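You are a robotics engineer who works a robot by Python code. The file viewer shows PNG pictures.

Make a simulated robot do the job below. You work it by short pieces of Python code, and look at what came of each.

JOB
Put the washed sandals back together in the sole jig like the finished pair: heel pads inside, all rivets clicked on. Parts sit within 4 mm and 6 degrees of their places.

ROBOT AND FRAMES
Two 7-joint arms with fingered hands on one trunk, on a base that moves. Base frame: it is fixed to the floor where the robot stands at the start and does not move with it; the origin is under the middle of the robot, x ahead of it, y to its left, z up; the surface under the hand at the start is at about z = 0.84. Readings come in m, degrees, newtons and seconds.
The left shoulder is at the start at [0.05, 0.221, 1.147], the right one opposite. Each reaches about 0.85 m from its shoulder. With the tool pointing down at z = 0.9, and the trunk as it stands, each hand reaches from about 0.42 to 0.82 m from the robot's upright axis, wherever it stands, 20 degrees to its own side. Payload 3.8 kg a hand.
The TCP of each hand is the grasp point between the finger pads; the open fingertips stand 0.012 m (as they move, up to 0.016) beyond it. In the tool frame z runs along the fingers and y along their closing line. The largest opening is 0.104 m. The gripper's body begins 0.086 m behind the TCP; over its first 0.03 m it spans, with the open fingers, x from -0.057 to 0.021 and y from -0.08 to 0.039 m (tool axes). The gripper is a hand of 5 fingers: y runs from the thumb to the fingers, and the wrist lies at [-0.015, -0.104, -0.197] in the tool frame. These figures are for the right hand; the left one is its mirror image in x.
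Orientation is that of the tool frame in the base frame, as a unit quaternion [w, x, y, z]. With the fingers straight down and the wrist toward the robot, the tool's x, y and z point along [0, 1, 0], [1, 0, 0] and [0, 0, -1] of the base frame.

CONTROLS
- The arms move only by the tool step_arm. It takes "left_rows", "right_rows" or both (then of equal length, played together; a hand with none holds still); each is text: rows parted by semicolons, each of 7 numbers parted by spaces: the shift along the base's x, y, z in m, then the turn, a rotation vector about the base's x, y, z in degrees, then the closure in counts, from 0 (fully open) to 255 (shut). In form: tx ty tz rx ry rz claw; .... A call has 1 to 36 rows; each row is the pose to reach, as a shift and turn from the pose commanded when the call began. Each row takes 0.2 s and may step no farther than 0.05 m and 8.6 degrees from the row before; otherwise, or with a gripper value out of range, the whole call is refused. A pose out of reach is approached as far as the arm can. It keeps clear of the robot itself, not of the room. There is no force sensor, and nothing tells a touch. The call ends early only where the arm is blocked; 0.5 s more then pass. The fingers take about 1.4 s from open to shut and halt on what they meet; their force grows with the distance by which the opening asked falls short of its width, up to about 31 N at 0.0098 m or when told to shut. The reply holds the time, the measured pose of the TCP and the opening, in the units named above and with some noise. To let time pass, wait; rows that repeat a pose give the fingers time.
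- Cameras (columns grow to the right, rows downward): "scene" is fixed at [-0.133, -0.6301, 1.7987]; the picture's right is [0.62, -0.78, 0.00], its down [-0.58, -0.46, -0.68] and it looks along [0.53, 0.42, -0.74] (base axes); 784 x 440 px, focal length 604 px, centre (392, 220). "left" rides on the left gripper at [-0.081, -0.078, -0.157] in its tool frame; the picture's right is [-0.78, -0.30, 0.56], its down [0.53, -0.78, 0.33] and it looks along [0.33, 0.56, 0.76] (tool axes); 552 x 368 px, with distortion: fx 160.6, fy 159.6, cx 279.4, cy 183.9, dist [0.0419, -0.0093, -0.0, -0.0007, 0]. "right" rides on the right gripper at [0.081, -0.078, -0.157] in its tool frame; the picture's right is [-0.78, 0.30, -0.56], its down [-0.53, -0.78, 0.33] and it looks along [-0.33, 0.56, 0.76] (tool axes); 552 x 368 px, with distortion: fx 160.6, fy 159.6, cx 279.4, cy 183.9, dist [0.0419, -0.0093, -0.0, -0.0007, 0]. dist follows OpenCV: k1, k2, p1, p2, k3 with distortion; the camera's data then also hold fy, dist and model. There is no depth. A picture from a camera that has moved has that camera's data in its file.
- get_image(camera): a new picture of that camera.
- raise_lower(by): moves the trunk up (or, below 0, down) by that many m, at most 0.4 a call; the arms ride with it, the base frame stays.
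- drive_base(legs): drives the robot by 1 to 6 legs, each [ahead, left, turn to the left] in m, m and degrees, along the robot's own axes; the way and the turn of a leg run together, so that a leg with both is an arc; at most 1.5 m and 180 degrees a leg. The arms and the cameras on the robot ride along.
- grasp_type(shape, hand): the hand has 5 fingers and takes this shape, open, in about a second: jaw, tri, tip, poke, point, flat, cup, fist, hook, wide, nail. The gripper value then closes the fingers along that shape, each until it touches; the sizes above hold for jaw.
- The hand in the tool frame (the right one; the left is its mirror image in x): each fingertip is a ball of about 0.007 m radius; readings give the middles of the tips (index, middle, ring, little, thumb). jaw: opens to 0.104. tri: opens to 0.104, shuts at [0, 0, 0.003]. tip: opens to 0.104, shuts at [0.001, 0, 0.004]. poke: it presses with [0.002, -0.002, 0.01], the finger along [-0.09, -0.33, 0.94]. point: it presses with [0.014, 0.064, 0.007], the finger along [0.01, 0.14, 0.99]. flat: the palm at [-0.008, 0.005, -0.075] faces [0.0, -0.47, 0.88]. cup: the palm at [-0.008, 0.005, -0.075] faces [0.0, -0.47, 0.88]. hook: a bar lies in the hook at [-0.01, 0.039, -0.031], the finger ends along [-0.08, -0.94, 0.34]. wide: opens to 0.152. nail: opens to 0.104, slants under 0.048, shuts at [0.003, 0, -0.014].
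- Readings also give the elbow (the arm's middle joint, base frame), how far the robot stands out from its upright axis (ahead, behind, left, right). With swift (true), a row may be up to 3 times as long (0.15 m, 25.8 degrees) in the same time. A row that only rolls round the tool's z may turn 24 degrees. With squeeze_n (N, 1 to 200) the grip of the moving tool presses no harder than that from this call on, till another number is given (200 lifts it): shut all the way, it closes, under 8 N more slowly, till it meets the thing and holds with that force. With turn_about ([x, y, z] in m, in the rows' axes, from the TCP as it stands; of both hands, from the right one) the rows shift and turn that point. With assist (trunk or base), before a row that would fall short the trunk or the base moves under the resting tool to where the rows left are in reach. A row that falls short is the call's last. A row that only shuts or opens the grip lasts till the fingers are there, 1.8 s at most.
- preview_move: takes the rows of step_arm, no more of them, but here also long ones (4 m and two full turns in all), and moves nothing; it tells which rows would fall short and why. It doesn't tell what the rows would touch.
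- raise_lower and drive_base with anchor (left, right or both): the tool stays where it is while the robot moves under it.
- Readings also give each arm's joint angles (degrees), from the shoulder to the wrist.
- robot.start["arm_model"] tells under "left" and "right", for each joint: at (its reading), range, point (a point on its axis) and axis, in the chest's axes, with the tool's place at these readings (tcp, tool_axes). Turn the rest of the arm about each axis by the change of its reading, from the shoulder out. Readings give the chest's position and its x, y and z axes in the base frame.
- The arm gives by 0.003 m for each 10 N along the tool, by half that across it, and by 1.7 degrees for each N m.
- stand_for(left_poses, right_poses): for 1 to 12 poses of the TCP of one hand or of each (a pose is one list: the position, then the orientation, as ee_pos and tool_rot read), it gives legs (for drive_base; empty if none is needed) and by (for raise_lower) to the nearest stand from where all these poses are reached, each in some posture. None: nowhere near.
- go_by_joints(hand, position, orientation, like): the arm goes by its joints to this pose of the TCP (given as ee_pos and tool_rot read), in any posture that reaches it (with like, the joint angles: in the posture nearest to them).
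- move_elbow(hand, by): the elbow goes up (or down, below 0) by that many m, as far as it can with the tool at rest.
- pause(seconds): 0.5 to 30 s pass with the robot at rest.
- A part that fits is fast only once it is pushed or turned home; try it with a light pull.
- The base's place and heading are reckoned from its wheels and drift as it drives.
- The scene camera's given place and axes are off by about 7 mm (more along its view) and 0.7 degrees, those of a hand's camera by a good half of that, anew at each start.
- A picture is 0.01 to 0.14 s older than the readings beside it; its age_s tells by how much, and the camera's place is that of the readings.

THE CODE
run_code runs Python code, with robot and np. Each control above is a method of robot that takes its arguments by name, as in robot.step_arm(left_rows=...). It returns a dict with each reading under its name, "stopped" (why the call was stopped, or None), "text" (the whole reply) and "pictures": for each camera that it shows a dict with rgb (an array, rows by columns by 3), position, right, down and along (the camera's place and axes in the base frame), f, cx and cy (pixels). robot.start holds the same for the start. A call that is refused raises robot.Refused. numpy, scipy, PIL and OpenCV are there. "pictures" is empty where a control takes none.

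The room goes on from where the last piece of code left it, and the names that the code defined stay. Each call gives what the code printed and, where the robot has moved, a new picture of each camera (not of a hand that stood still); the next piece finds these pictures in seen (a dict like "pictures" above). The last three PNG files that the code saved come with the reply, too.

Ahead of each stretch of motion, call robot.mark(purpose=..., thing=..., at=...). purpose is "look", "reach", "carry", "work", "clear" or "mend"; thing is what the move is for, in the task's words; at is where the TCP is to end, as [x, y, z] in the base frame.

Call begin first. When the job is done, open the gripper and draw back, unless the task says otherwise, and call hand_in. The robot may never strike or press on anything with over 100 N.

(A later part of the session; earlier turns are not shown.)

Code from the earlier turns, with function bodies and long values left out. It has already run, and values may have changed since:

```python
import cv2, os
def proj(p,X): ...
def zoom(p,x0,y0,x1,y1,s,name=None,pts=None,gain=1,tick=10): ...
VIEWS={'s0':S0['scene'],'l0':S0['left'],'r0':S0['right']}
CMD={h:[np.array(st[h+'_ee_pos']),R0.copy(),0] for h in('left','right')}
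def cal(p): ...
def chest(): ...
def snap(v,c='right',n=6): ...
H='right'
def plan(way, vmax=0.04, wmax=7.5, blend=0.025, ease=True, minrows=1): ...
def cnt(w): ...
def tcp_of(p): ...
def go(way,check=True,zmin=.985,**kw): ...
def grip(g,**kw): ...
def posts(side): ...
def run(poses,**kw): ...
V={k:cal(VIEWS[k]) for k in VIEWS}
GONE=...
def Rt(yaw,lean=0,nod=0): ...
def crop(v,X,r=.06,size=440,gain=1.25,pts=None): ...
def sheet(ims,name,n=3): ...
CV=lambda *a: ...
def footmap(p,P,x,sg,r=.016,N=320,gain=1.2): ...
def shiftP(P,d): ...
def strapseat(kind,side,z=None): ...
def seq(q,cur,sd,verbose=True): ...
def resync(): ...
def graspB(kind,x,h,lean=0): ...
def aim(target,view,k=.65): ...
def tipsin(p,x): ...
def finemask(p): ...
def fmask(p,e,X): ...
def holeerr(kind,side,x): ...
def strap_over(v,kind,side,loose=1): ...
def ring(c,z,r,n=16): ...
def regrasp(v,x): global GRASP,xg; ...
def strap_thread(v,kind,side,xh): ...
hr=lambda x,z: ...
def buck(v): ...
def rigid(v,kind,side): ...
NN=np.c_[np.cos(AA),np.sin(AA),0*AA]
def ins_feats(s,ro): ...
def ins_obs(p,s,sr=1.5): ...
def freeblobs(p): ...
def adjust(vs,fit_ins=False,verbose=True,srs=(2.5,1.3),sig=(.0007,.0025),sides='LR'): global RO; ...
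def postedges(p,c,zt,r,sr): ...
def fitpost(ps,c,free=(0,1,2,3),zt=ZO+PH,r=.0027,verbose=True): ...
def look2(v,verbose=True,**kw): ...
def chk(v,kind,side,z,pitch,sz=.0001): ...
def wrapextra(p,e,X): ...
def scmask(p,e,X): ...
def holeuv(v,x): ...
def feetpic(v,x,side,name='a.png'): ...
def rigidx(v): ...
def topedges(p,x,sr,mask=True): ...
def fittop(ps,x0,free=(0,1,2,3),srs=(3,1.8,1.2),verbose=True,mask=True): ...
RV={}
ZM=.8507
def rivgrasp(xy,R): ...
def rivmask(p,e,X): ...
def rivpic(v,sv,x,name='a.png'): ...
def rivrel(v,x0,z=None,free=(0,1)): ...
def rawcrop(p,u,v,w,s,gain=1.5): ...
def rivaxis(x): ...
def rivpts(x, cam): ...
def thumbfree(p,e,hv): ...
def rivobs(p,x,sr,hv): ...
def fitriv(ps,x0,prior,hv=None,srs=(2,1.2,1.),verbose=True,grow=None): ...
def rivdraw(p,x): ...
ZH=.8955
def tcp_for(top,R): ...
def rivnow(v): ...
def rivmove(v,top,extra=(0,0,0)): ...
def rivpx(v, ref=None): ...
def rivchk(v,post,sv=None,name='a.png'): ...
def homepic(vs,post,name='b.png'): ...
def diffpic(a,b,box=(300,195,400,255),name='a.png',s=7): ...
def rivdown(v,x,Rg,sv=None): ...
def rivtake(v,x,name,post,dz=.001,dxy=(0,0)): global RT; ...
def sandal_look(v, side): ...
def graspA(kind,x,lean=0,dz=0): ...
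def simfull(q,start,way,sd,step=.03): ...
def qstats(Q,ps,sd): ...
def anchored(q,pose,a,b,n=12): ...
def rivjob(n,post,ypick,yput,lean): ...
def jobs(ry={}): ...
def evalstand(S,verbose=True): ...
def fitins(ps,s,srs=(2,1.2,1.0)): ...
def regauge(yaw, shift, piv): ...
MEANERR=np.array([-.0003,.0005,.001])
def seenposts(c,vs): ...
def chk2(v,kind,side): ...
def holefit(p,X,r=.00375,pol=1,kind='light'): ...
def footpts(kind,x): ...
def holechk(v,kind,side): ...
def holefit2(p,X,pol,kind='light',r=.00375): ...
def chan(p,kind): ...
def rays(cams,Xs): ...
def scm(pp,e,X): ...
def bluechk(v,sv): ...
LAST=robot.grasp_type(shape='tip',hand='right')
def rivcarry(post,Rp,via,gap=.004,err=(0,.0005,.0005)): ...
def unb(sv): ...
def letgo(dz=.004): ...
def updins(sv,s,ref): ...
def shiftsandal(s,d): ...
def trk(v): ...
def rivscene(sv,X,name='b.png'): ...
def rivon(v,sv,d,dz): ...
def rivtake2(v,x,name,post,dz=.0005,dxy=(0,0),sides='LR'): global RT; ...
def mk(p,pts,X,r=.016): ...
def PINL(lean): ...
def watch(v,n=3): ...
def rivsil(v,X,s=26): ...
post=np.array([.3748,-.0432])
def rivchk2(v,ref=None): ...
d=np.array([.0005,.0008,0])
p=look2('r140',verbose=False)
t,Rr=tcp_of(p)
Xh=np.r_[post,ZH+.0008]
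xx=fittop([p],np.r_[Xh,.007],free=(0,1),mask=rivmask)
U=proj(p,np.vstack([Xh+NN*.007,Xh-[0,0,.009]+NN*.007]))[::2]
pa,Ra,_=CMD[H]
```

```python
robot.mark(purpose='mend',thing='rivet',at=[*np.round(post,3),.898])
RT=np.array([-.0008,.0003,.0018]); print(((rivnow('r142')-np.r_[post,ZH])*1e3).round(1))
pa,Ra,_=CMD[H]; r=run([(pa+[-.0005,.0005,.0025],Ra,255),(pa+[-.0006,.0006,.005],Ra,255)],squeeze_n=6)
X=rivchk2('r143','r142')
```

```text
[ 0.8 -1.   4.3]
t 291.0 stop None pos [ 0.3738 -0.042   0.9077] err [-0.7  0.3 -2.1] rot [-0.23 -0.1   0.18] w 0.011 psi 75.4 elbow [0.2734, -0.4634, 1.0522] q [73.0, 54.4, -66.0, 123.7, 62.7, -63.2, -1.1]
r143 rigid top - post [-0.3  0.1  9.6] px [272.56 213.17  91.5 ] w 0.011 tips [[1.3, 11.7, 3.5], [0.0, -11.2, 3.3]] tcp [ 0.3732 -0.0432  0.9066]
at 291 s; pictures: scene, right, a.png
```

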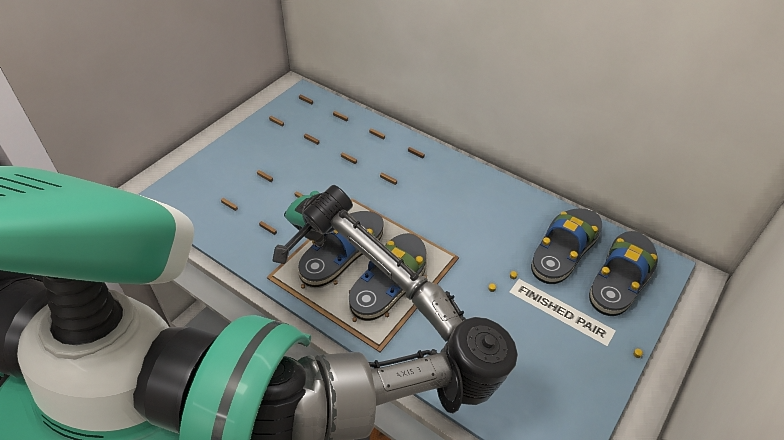

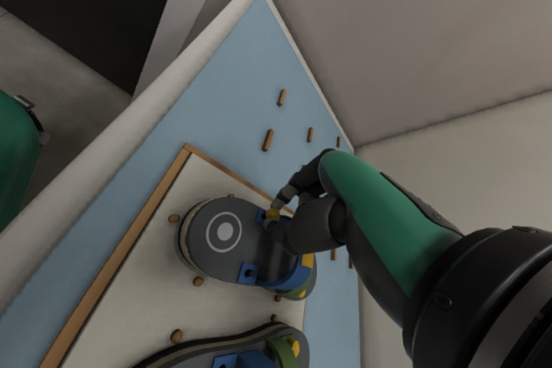

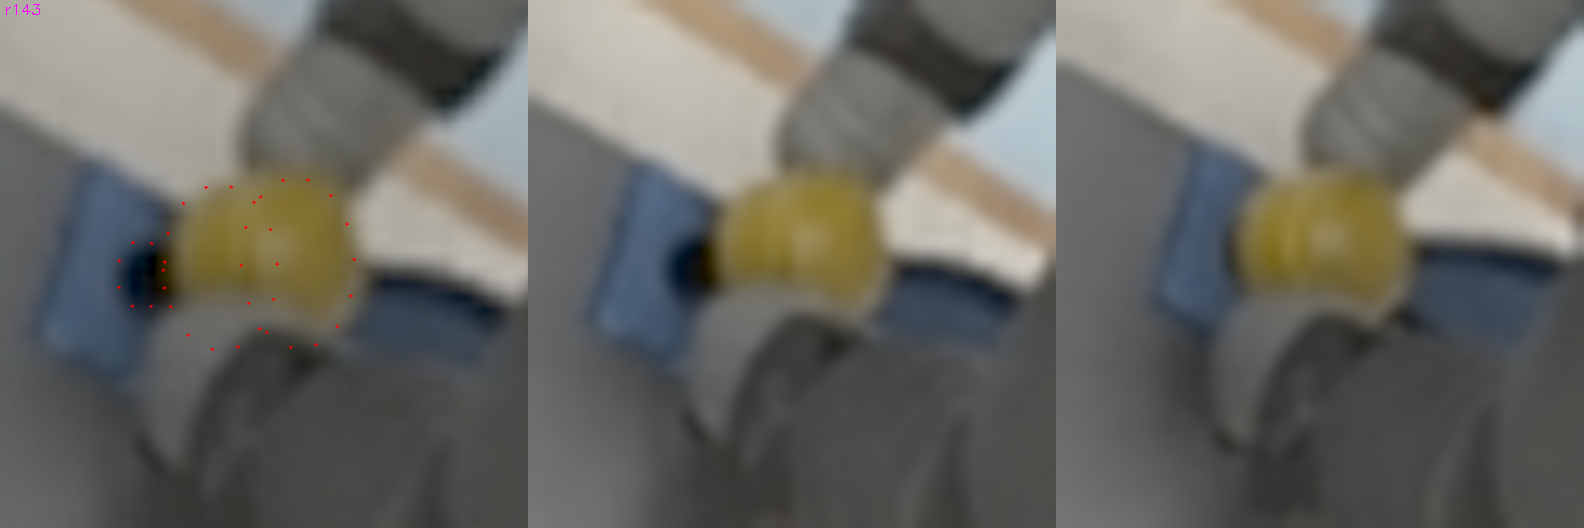

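```python
RT=RT+[-.0002,.0004,0]
pa,Ra,_=CMD[H]; d=np.array([.0003,-.0004,0])
r=run([(pa+d+[0,0,-.003],Ra,255),(pa+d+[0,0,-.007],Ra,255)])
X=rivchk2('r144','r143')
```

```text
t 291.9 stop None pos [ 0.3765 -0.0425  0.9024] err [ 1.7  0.2 -0.4] rot [-0.23 -0.1   0.18] w 0.011 psi 75.4 elbow [0.2714, -0.4604, 1.0509] q [72.4, 54.4, -66.3, 123.4, 62.2, -62.5, -1.3]
r144 rigid top - post [1.4 0.5 4.9] px [272.61 213.16  94.45] w 0.011 tips [[1.3, 11.7, 3.5], [0.0, -11.2, 3.3]] tcp [ 0.3747 -0.0433  0.9018]
at 292 s; pictures: scene, right, a.png
```

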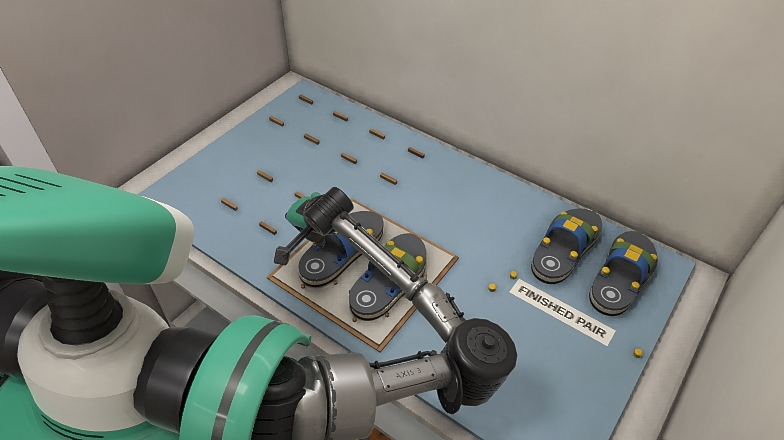

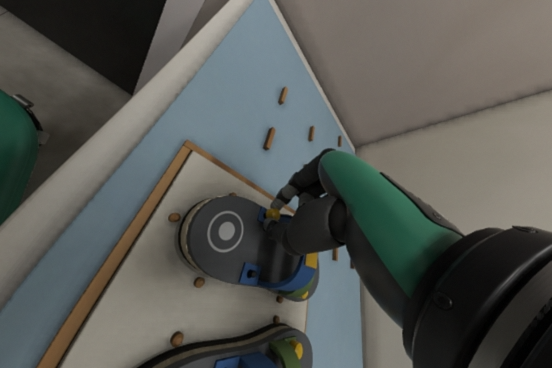

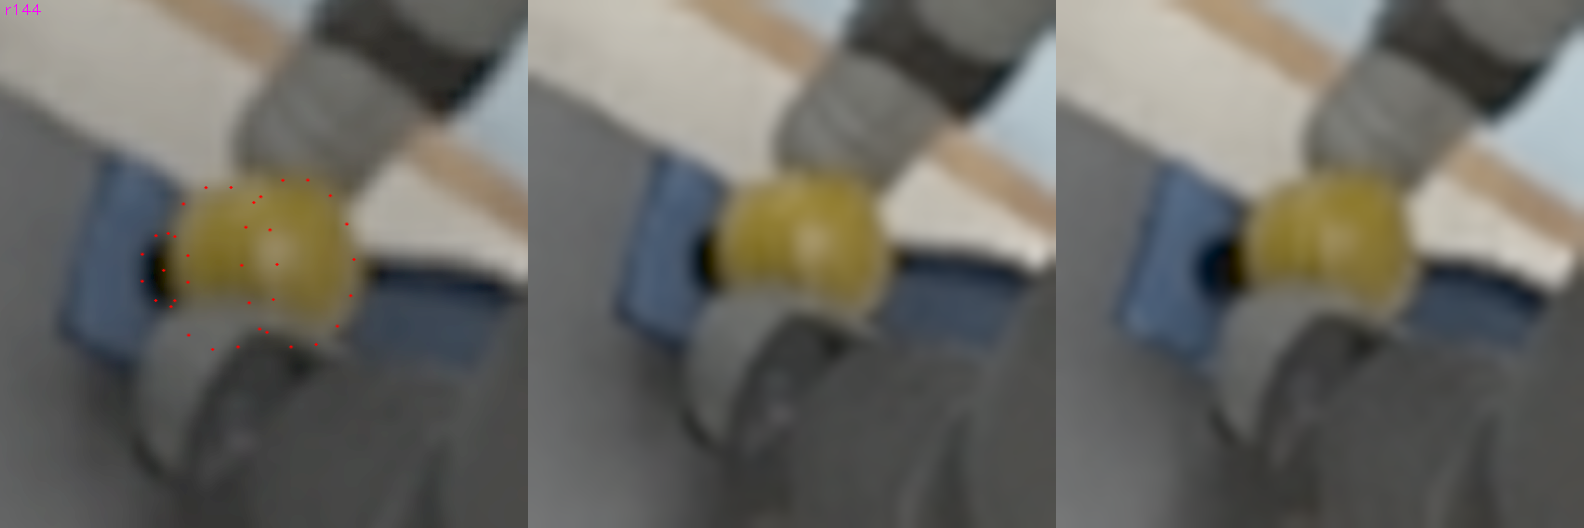

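```python
robot.mark(purpose='work',thing='rivet',at=[*np.round(post,3),.897])
pa,Ra,_=CMD[H]; d=np.array([-.0001,-.0002,0])
r=run([(pa+d+[0,0,-.002],Ra,255),(pa+d+[0,0,-.005],Ra,255)],squeeze_n=12)
X=rivchk2('r145','r144')
```

```text
t 292.6 stop None pos [ 0.3742 -0.0423  0.8979] err [-0.5  0.6  0.1] rot [-0.12 -0.11  0.2 ] w 0.0087 psi 75.5 elbow [0.2694, -0.463, 1.0495] q [71.8, 54.6, -66.6, 123.6, 61.5, -62.0, -1.2]
r145 rigid top - post [ 0.1 -0.4  0.6] px [273.35 212.71  77.29] w 0.0087 tips [[1.2, 10.4, 4.8], [-0.1, -10.5, 1.8]] tcp [ 0.3734 -0.0441  0.8976]
at 293 s; pictures: scene, right, a.png
```

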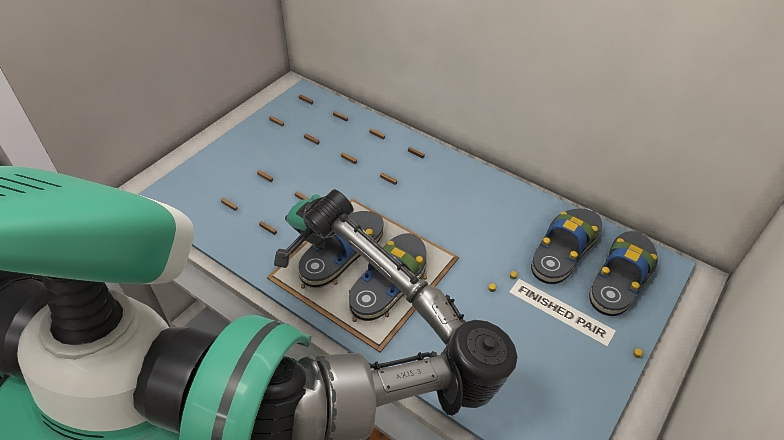

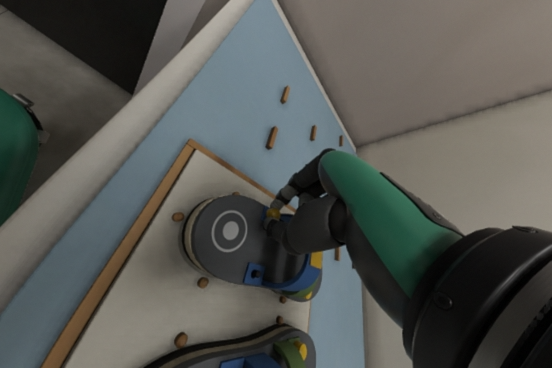

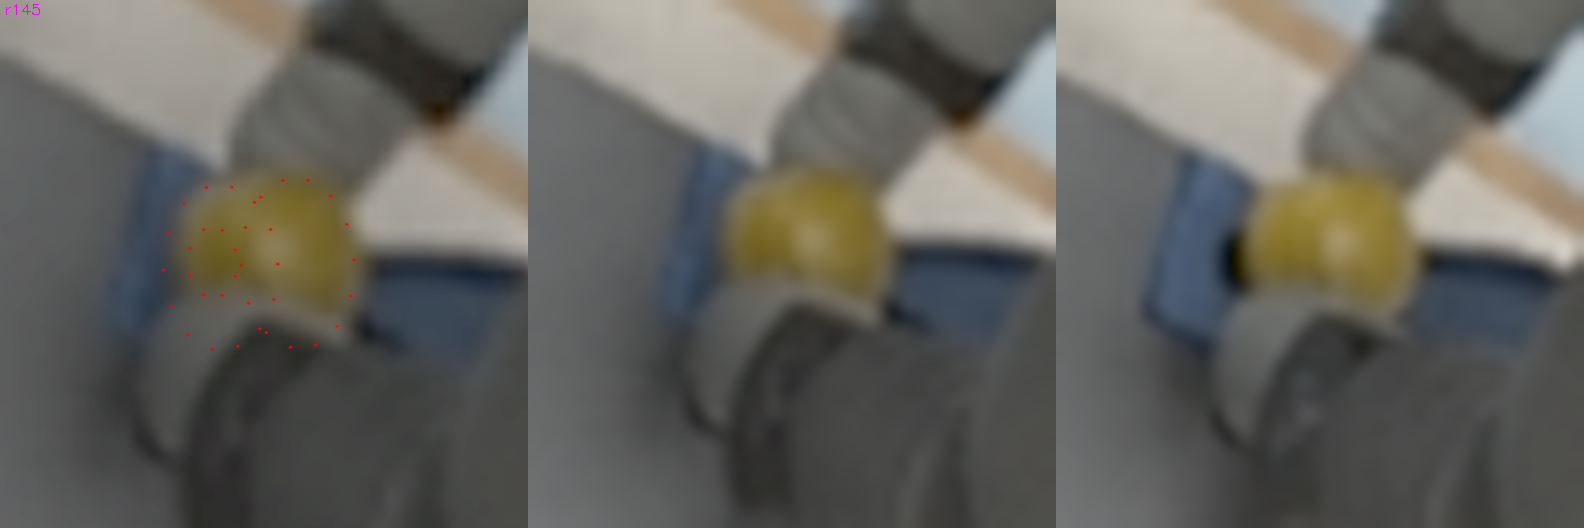

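```python
pa,Ra,_=CMD[H]
r=run([(pa+[.0006,.0002,-.0022],Ra,255),(pa+[.0011,.0003,-.0045],Ra,255)])
X=rivchk2('r146','r145'); V['s106']=cal(snap('s106','scene',10))
```

```text
t 293.0 stop None pos [ 0.3741 -0.0421  0.8976] err [-1.7  0.5  4.3] rot [-0.12 -0.22  0.2 ] w 0.0087 psi 75.4 elbow [0.2686, -0.4657, 1.0475] q [71.8, 54.4, -66.6, 123.4, 61.3, -62.0, -1.3]
r146 rigid top - post [ 0.4 -0.  -0. ] px [273.35 212.77  78.5 ] w 0.0087 tips [[1.2, 10.4, 4.8], [-0.1, -10.5, 1.8]] tcp [ 0.3737 -0.0438  0.8969]
at 293 s; pictures: scene, a.png
```

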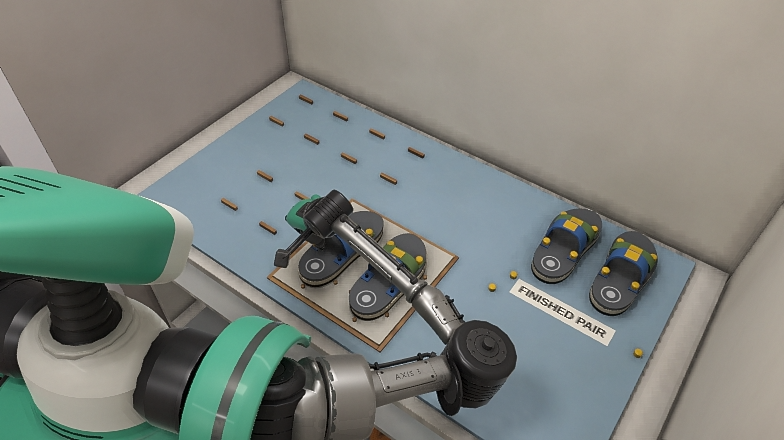

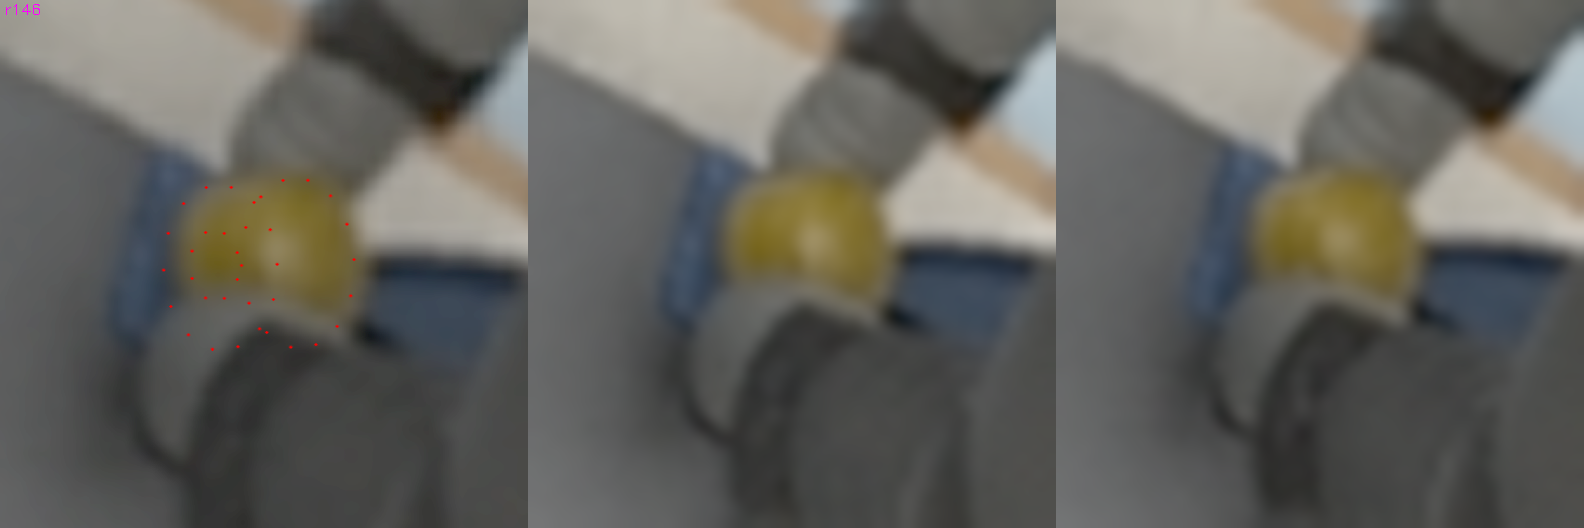

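```python
pa,Ra,_=CMD[H]
r=run([(pa+[-.0006,0,.0045],Ra,255),(pa+[-.0008,0,.009],Ra,255)],squeeze_n=4)
X=rivchk2('r147','r146'); V['s107']=cal(snap('s107','scene',10)); diffpic('s105','s107',box=(285,195,395,295),name='b.png',s=7)
```

```text
t 294.6 stop None pos [ 0.3753 -0.0435  0.9017] err [ 0.3 -0.9 -0.6] rot [-0.23 -0.1   0.18] w 0.0093 psi 75.3 elbow [0.2714, -0.4649, 1.0489] q [72.1, 54.4, -66.3, 123.5, 61.9, -62.5, -1.3]
r147 rigid top - post [0.2 0.5 0.8] px [272.46 213.25  72.62] w 0.0093 tips [[1.2, 10.4, 4.8], [0.4, -11.0, 3.0]] tcp [ 0.3735 -0.0433  0.8978]
at 295 s; pictures: scene, right, a.png, b.png
```

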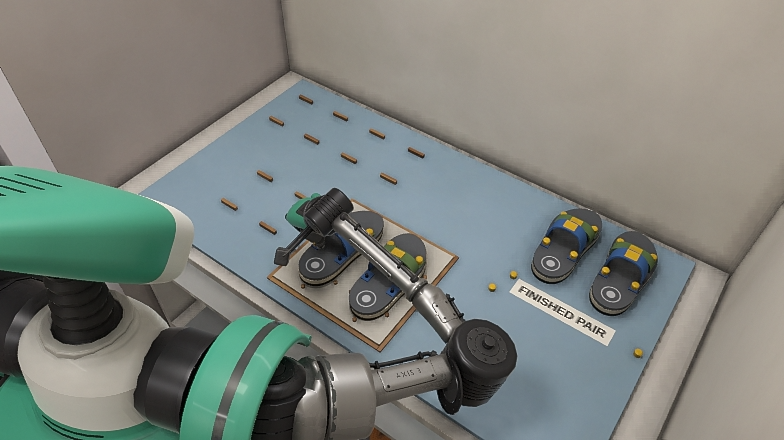

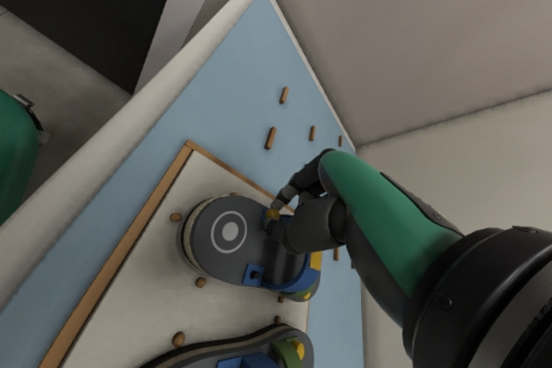

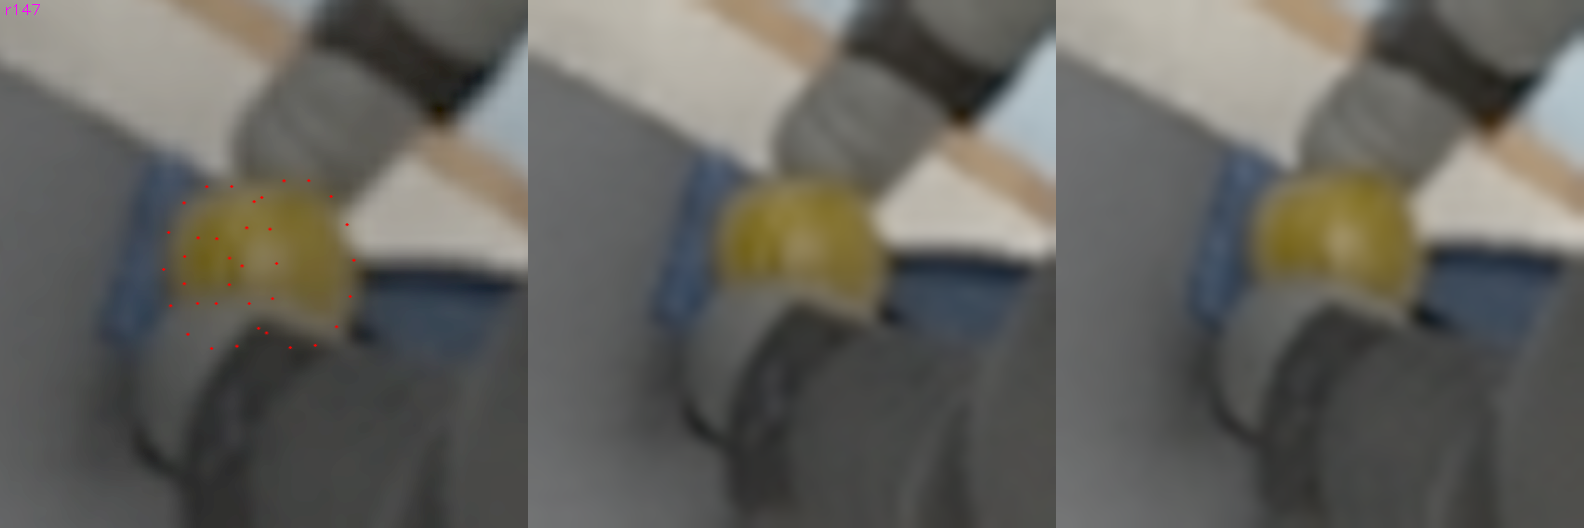

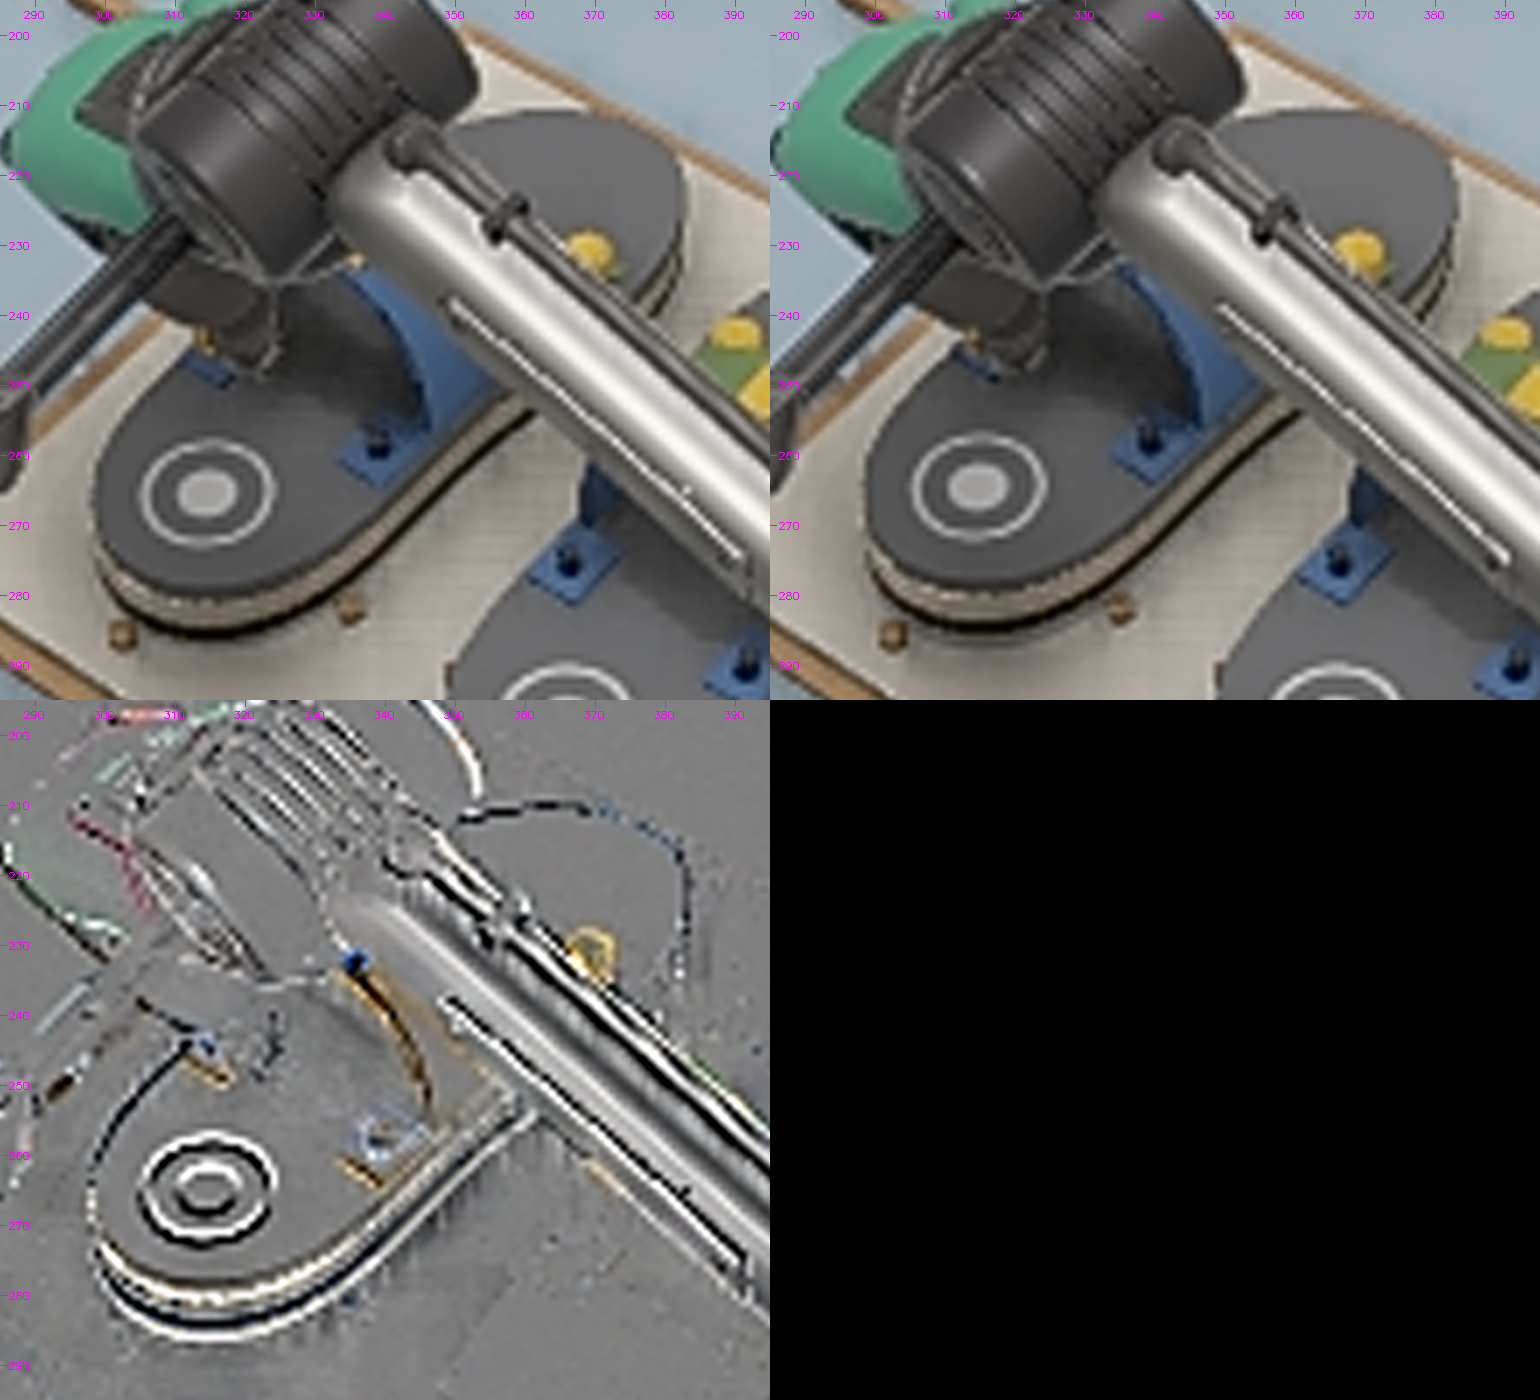

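```python
letgo(.0038)
LN=-20; Rg=Rt(72,LN); PT=np.array([-.0003,-.0002,.0041]); pg=np.r_[RV['r7'][:2],ZM+.0089]-Rg@PT; pa,Ra,ga=CMD[H]
robot.mark(purpose='reach',thing='rivet',at=np.round(pg,3).tolist())
way=[(pa+[-.004,0,.022],Ra,ga,.012),(np.array([.372,-.075,.962]),Ra,ga,.03),(np.array([.46,-.26,.962]),Rt(78,LN),ga),(pg+[-.008,.012,.04],Rg,cnt(.025)),(pg+[0,0,.02]-MEANERR,Rg,cnt(.025),.015)]
Q,ps=simfull(LAST['right_joint angles'],(pa,Ra),way,chest()); print(qstats(Q,ps,chest()))
print(np.array([a[0] for a in plan(way)]).round(3))
r=go(way); GONE.add('r7')
V['s108']=cal(snap('s108','scene',10))
d=updins('s108','R','s99'); dl=updins('s108','L','s99'); shiftsandal('L',dl)
p=look2('r148'); x=rivrel('r148',RV['r7'])
sheet([crop(p,x[:3],r=.035,size=720,gain=1.4,pts=proj(p,x[:3]+NN[::2]*.007)),cv2.resize(zoom(V['s108'],280,190,440,350,5,None,gain=1.3),(720,720))],'a.png',2)
```

```text
t 295.1 stop None pos [ 0.3747 -0.0432  0.899 ] err [-0.3 -0.6  0.5] rot [-0.24 -0.22  0.18] w 0.0095 psi 75.4 elbow [0.271, -0.466, 1.0497] q [71.8, 54.6, -66.4, 123.6, 61.6, -62.2, -1.3]
t 296.6 stop None pos [ 0.3748 -0.0434  0.8993] err [-0.2 -0.8  0.8] rot [-0.24 -0.22  0.18] w 0.0245 psi 75.4 elbow [0.271, -0.466, 1.0497] q [71.8, 54.6, -66.4, 123.6, 61.6, -62.2, -1.3]
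{'m': np.float64(16.22390209323359), 'j': np.int64(4), 'ez': np.float64(1.0520948722394179), 'ew': np.float64(0.13615369535823096), 'ww': np.float64(0.2731299793414586), 'dmax': np.float64(0.4382045843037492), 'dmin': np.float64(0.3276034020682988), 'q': array([ 64.,  91., -64., 102., 105., -42., -55.])}
[[ 0.374 -0.043  0.904]
 [ 0.372 -0.043  0.916]
 [ 0.371 -0.053  0.933]
 [ 0.373 -0.072  0.954]
 [ 0.384 -0.1    0.962]
 [ 0.401 -0.135  0.962]
 [ 0.417 -0.17   0.962]
 [ 0.434 -0.205  0.962]
 [ 0.45  -0.239  0.962]
 [ 0.468 -0.271  0.953]
 [ 0.487 -0.298  0.936]
 [ 0.506 -0.326  0.917]
 [ 0.52  -0.345  0.901]
 [ 0.526 -0.354  0.888]
 [ 0.528 -0.358  0.882]]
t 300.1 stop None pos [ 0.5264 -0.3563  0.882 ] err [-2.   1.2 -0.4] rot [0.01 0.06 0.13] w 0.0245 psi 96.3 elbow [0.1552, -0.5887, 1.1278] q [61.2, 91.6, -61.4, 102.0, 105.2, -41.4, -55.6]
R shift [-0.1   0.05] 0.24
L shift [-0.08  0.09] -0.15
r148 [22, 23] ['pL_T'] [-0.3  0.3 -0.   0.5 -1.  -1.2] tcp [ 0.5254 -0.357   0.8822] fk [ 0.5264 -0.3563  0.882 ]
med 0.108  [-0.0392  0.    ]
top [ 0.5303 -0.3579  0.8596  0.007 ] [28] med 0.11
rivet top in tool [ 3.   0.7 22.9] px [262.87 216.21] tips [[0.6, 19.4, 3.8], [-0.1, -20.1, 3.4]] tcp z 0.8822
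at 300 s; pictures: scene, right, a.png
```

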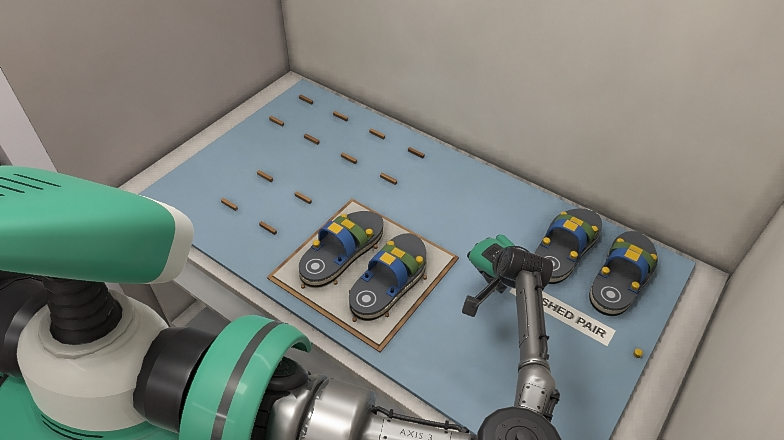

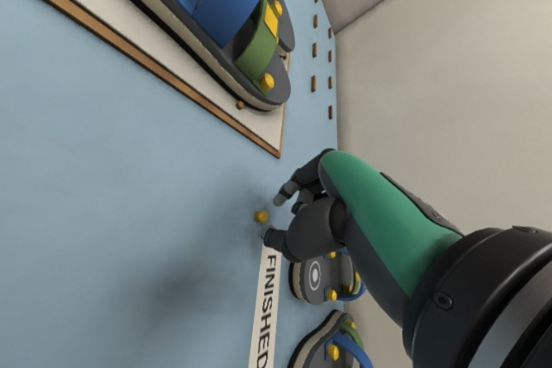

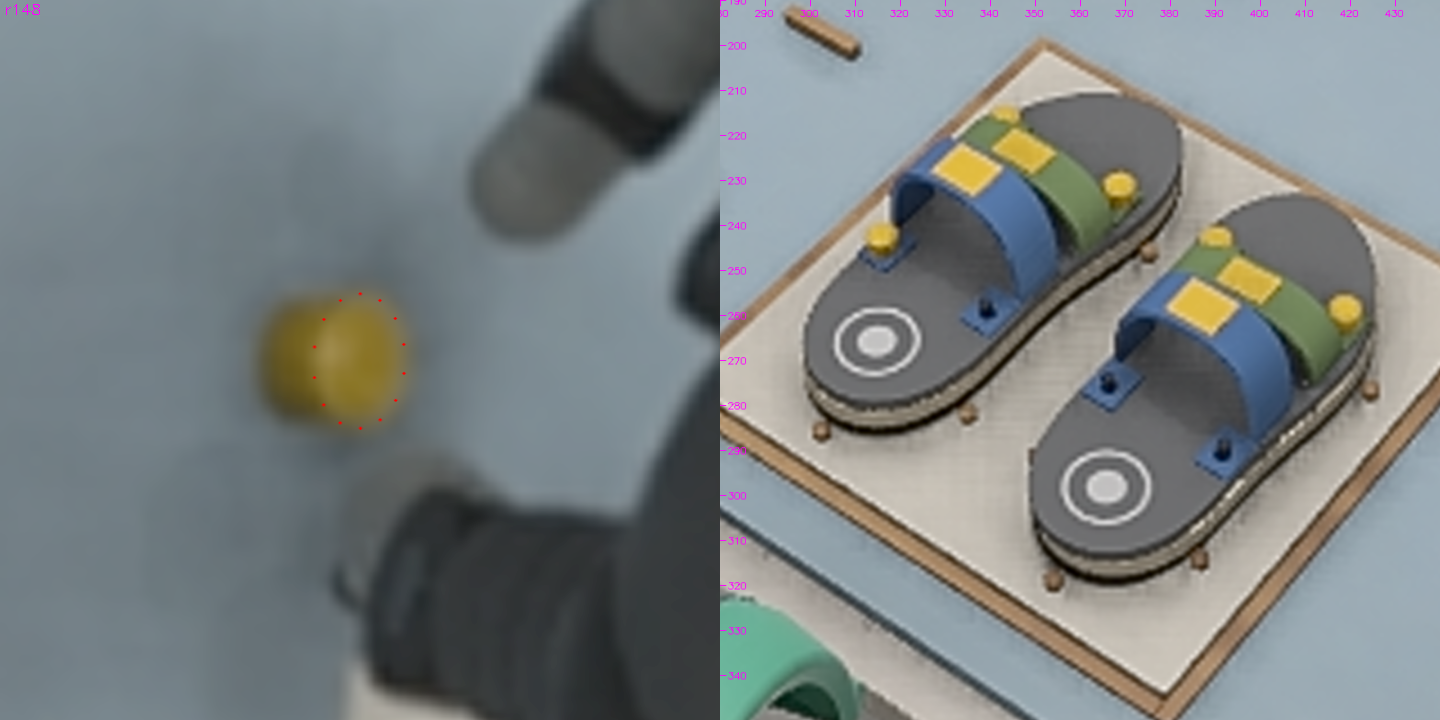

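```python
def rivdown2(v,x,Rg,k=.6,zt=None):
    p=V[v]; zt=ZM+.0089 if zt is None else zt; pg=np.r_[x[:2],zt]-Rg@PT; e=tcp_of(p)[0]-CMD[H][0]; print('err',(e*1e3).round(1))
    c=pg-(k*e+(1-k)*np.array([-.001,.0003,.0003])); c[2]=pg[2]-.0003-max(0,e[2])*.6; g=CMD[H][2]
    go([(c+[0,0,.007],Rg,g,.012),(c,Rg,g,.005)])
    snap(v+'d',n=10); p=trk(v+'d'); x=rivrel(v+'d',x,zt); t,Rr=tcp_of(p); d=x[:3]-t-Rr@PT; print('rivet - pinch point, world',(d*1e3).round(1))
    U=proj(p,np.vstack([x[:3]+NN*.007,x[:3]-[0,0,.009]+NN*.007]))[::2]
    sheet([crop(p,x[:3]-[0,0,.004],r=.022,size=672,gain=1.6,pts=U),rawcrop(p,272,214,24,14,1.5)],'a.png',2); return x,d
x[:2]=x[:2]*.7+RV['r7'][:2]*.3
x,d=rivdown2('r148',x,Rg)
```

```text
err [-3.   0.6 -0.2]
t 301.1 stop None pos [ 0.5325 -0.357   0.8639] err [1.7 0.6 0.8] rot [0.01 0.06 0.13] w 0.0246 psi 97.0 elbow [0.1578, -0.5821, 1.1224] q [59.9, 90.0, -62.3, 100.1, 105.2, -39.6, -57.1]
r148d [17, 20] [] [ 0.5 -0.4 -0.1 -0.1 -0.4 -1.9] tcp [ 0.5304 -0.3571  0.8638] fk [ 0.5325 -0.357   0.8639]
med 0.079  [-0.0392  0.    ]
top [ 0.5301 -0.3579  0.8596  0.007 ] [28] med 0.16
rivet top in tool [ 1.5 -0.9  3.9] px [271.77 214.99] tips [[0.6, 19.4, 3.8], [-0.1, -20.1, 3.4]] tcp z 0.8638
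rivet - pinch point, world [-1.9 -0.1 -0.4]
at 301 s; pictures: scene, right, a.png
```

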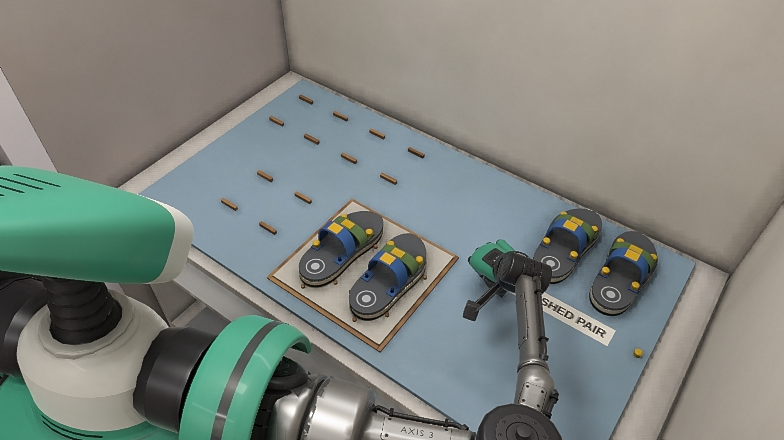

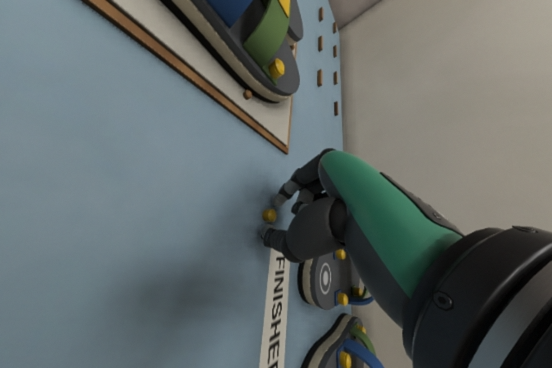

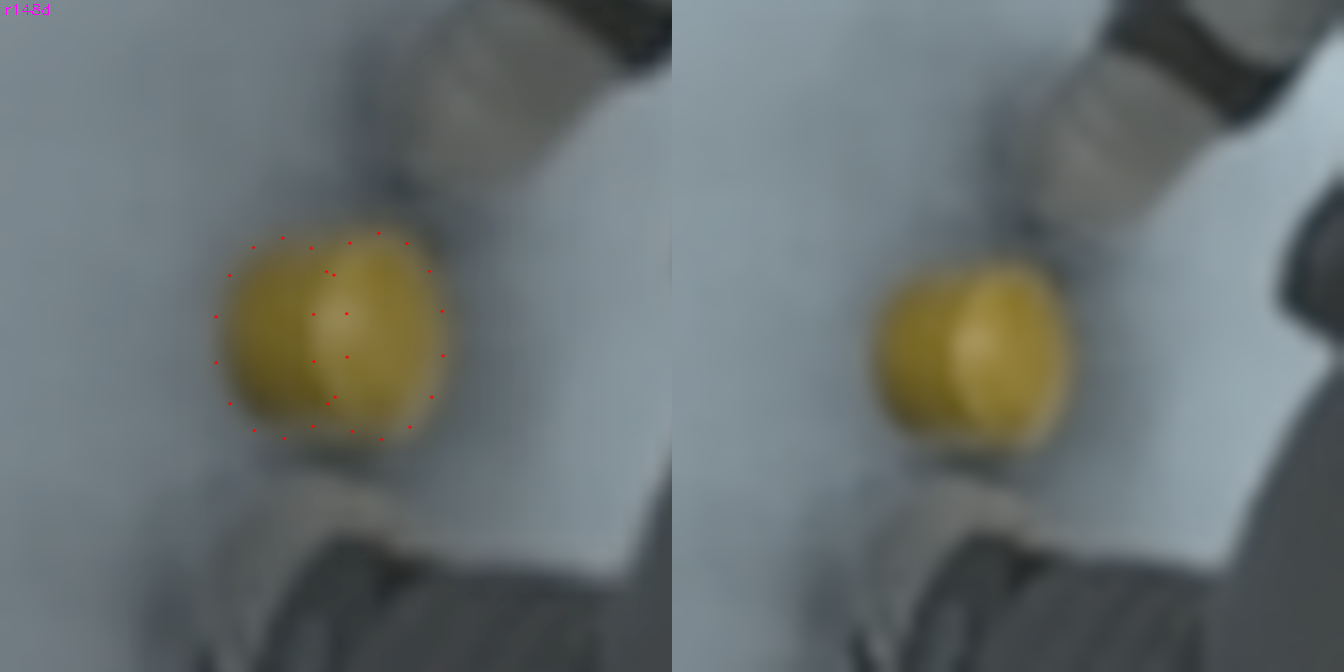

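```python
def rivtake3(v,x,d,name,post,zt=None):
    global RT
    zt=ZM+.0089 if zt is None else zt
    for it in range(2):
        pa,Ra,ga=CMD[H]; run([(pa+[d[0]*.9,d[1]*.9,np.clip(d[2],-.0006,0)],Ra,cnt(.021 if it==0 else .018))],squeeze_n=10)
        snap(v+'c',n=8); p=trk(v+'c'); x=rivrel(v+'c',x,zt); t,Rr=tcp_of(p); d=x[:3]-t-Rr@PT; side=Rr[:,0]*[1,1,0]; side/=np.linalg.norm(side); print('rivet - pinch point',(d*1e3).round(1),'across',round(d@side*1e3,1))
        if abs(d@side)<.0008: break
    RT=(x[:3]-t)@Rr
    grip(255,squeeze_n=5); GONE.add(name); snap(v); V[v]=cal(VIEWS[v])
    robot.mark(purpose='carry',thing='rivet',at=[*np.round(post[:2],3),.9])
    pa,Ra,_=CMD[H]; run([(pa+[0,0,.008],Ra,255)])
    snap(v+'u',n=8); V[v+'u']=cal(VIEWS[v+'u']); print(rivpx(v+'c'),rivpx(v),rivpx(v+'u'),(VIEWS[v+'u']['tips'][[0,4]]*1e3).round(1).tolist(),'RT',(RT*1e3).round(1))
    sheet([rivsil(k,rivnow(k)) for k in(v+'c',v,v+'u')],'a.png',3); return x
post=posts('L')[3][:2]
x=rivtake3('r149',x,d+[.0003,0,0],'r7',post)
```

```text
t 301.8 stop None pos [ 0.5293 -0.3572  0.8627] err [-0.1  0.5  0.1] rot [0.12 0.05 0.14] w 0.0194 psi 97.4 elbow [0.1548, -0.5826, 1.1217] q [59.7, 90.4, -62.4, 100.6, 105.3, -39.1, -57.1]
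r149c [17, 20] [] [-1.5 -0.2  0.5 -0.7 -0.7 -0.3] tcp [ 0.5284 -0.3568  0.8631] fk [ 0.5293 -0.3572  0.8627]
med 0.069  [-0.0392  0.    ]
top [ 0.5298 -0.3578  0.8596  0.007 ] [12] med 0.15
rivet top in tool [-0.3 -0.5  3.9] px [273.21 215.45] tips [[1.3, 10.9, 2.4], [0.3, -12.6, 0.3]] tcp z 0.8631
rivet - pinch point [-0.1 -0.3  0.2] across 0.0
t 302.5 stop None pos [ 0.529  -0.3577  0.8629] err [-0.4 -0.   0.3] rot [0.01 0.06 0.13] w 0.0165 psi 97.4 elbow [0.1548, -0.5826, 1.1217] q [59.7, 90.4, -62.4, 100.7, 105.2, -39.2, -57.0]
t 303.2 stop None pos [ 0.5294 -0.3584  0.8718] err [ 0.  -0.7  1.2] rot [0.12 0.16 0.25] w 0.0148 psi 96.9 elbow [0.1571, -0.5847, 1.1265] q [60.1, 90.7, -61.8, 100.7, 105.4, -40.3, -56.8]
[270.49 213.53  74.48] [270.45 214.06  78.51] [269.73 213.65  70.49] [[1.4, 13.6, 3.2], [-0.2, -13.1, 2.0]] RT [-0.3 -0.5  3.9]
r149c model extents [262.9 209.1] [277.1 221.9] top [273.21 215.45]
r149 model extents [262.9 209.1] [277.1 221.9] top [273.21 215.45]
r149u model extents [262.9 209.1] [277.2 221.9] top [273.21 215.45]
at 303 s; pictures: scene, right, a.png
```

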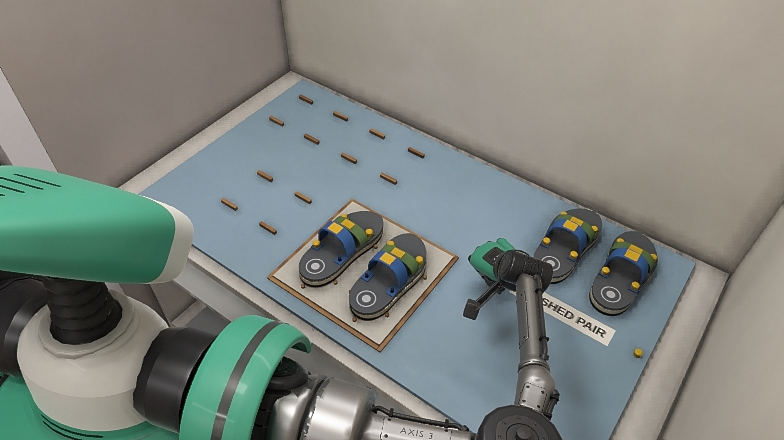

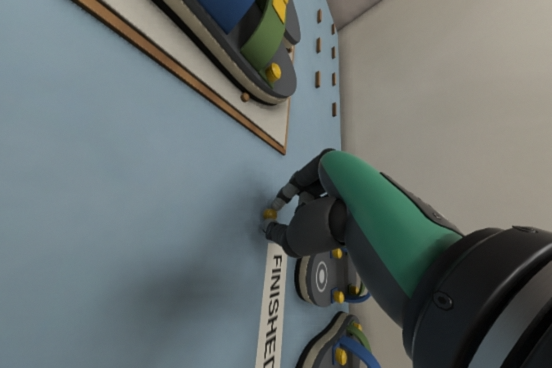

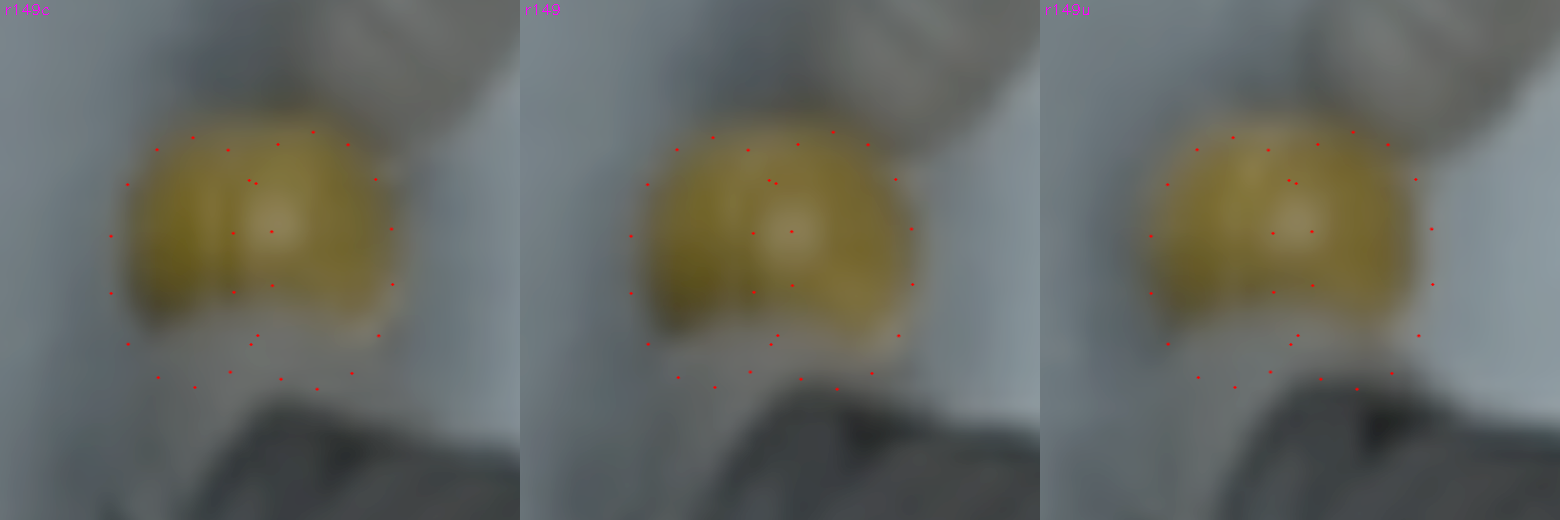

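```python
r=grip(255,squeeze_n=8)
snap('r150',n=8); V['r150']=cal(VIEWS['r150']); print(rivpx('r150'),(VIEWS['r150']['tips'][[0,4]]*1e3).round(1).tolist())
sheet([rivsil(k,rivnow(k)) for k in('r149u','r150')]+[cv2.resize(rawcrop(V[k],285,215,36,8,1.5),(520,520)) for k in('r150','r135c')],'a.png',2)
```

```text
t 303.6 stop None pos [ 0.5296 -0.3585  0.8718] err [ 0.2 -0.8  1.2] rot [0.12 0.16 0.25] w 0.0137 psi 96.8 elbow [0.1571, -0.5847, 1.1265] q [60.2, 90.7, -61.8, 100.7, 105.4, -40.3, -56.8]
[269.6  213.73  71.12] [[0.8, 12.6, 4.5], [-0.3, -12.5, 3.0]]
r149u model extents [262.9 209.1] [277.2 221.9] top [273.21 215.45]
r150 model extents [262.9 209.1] [277.2 221.9] top [273.21 215.45]
at 304 s; pictures: scene, a.png
```

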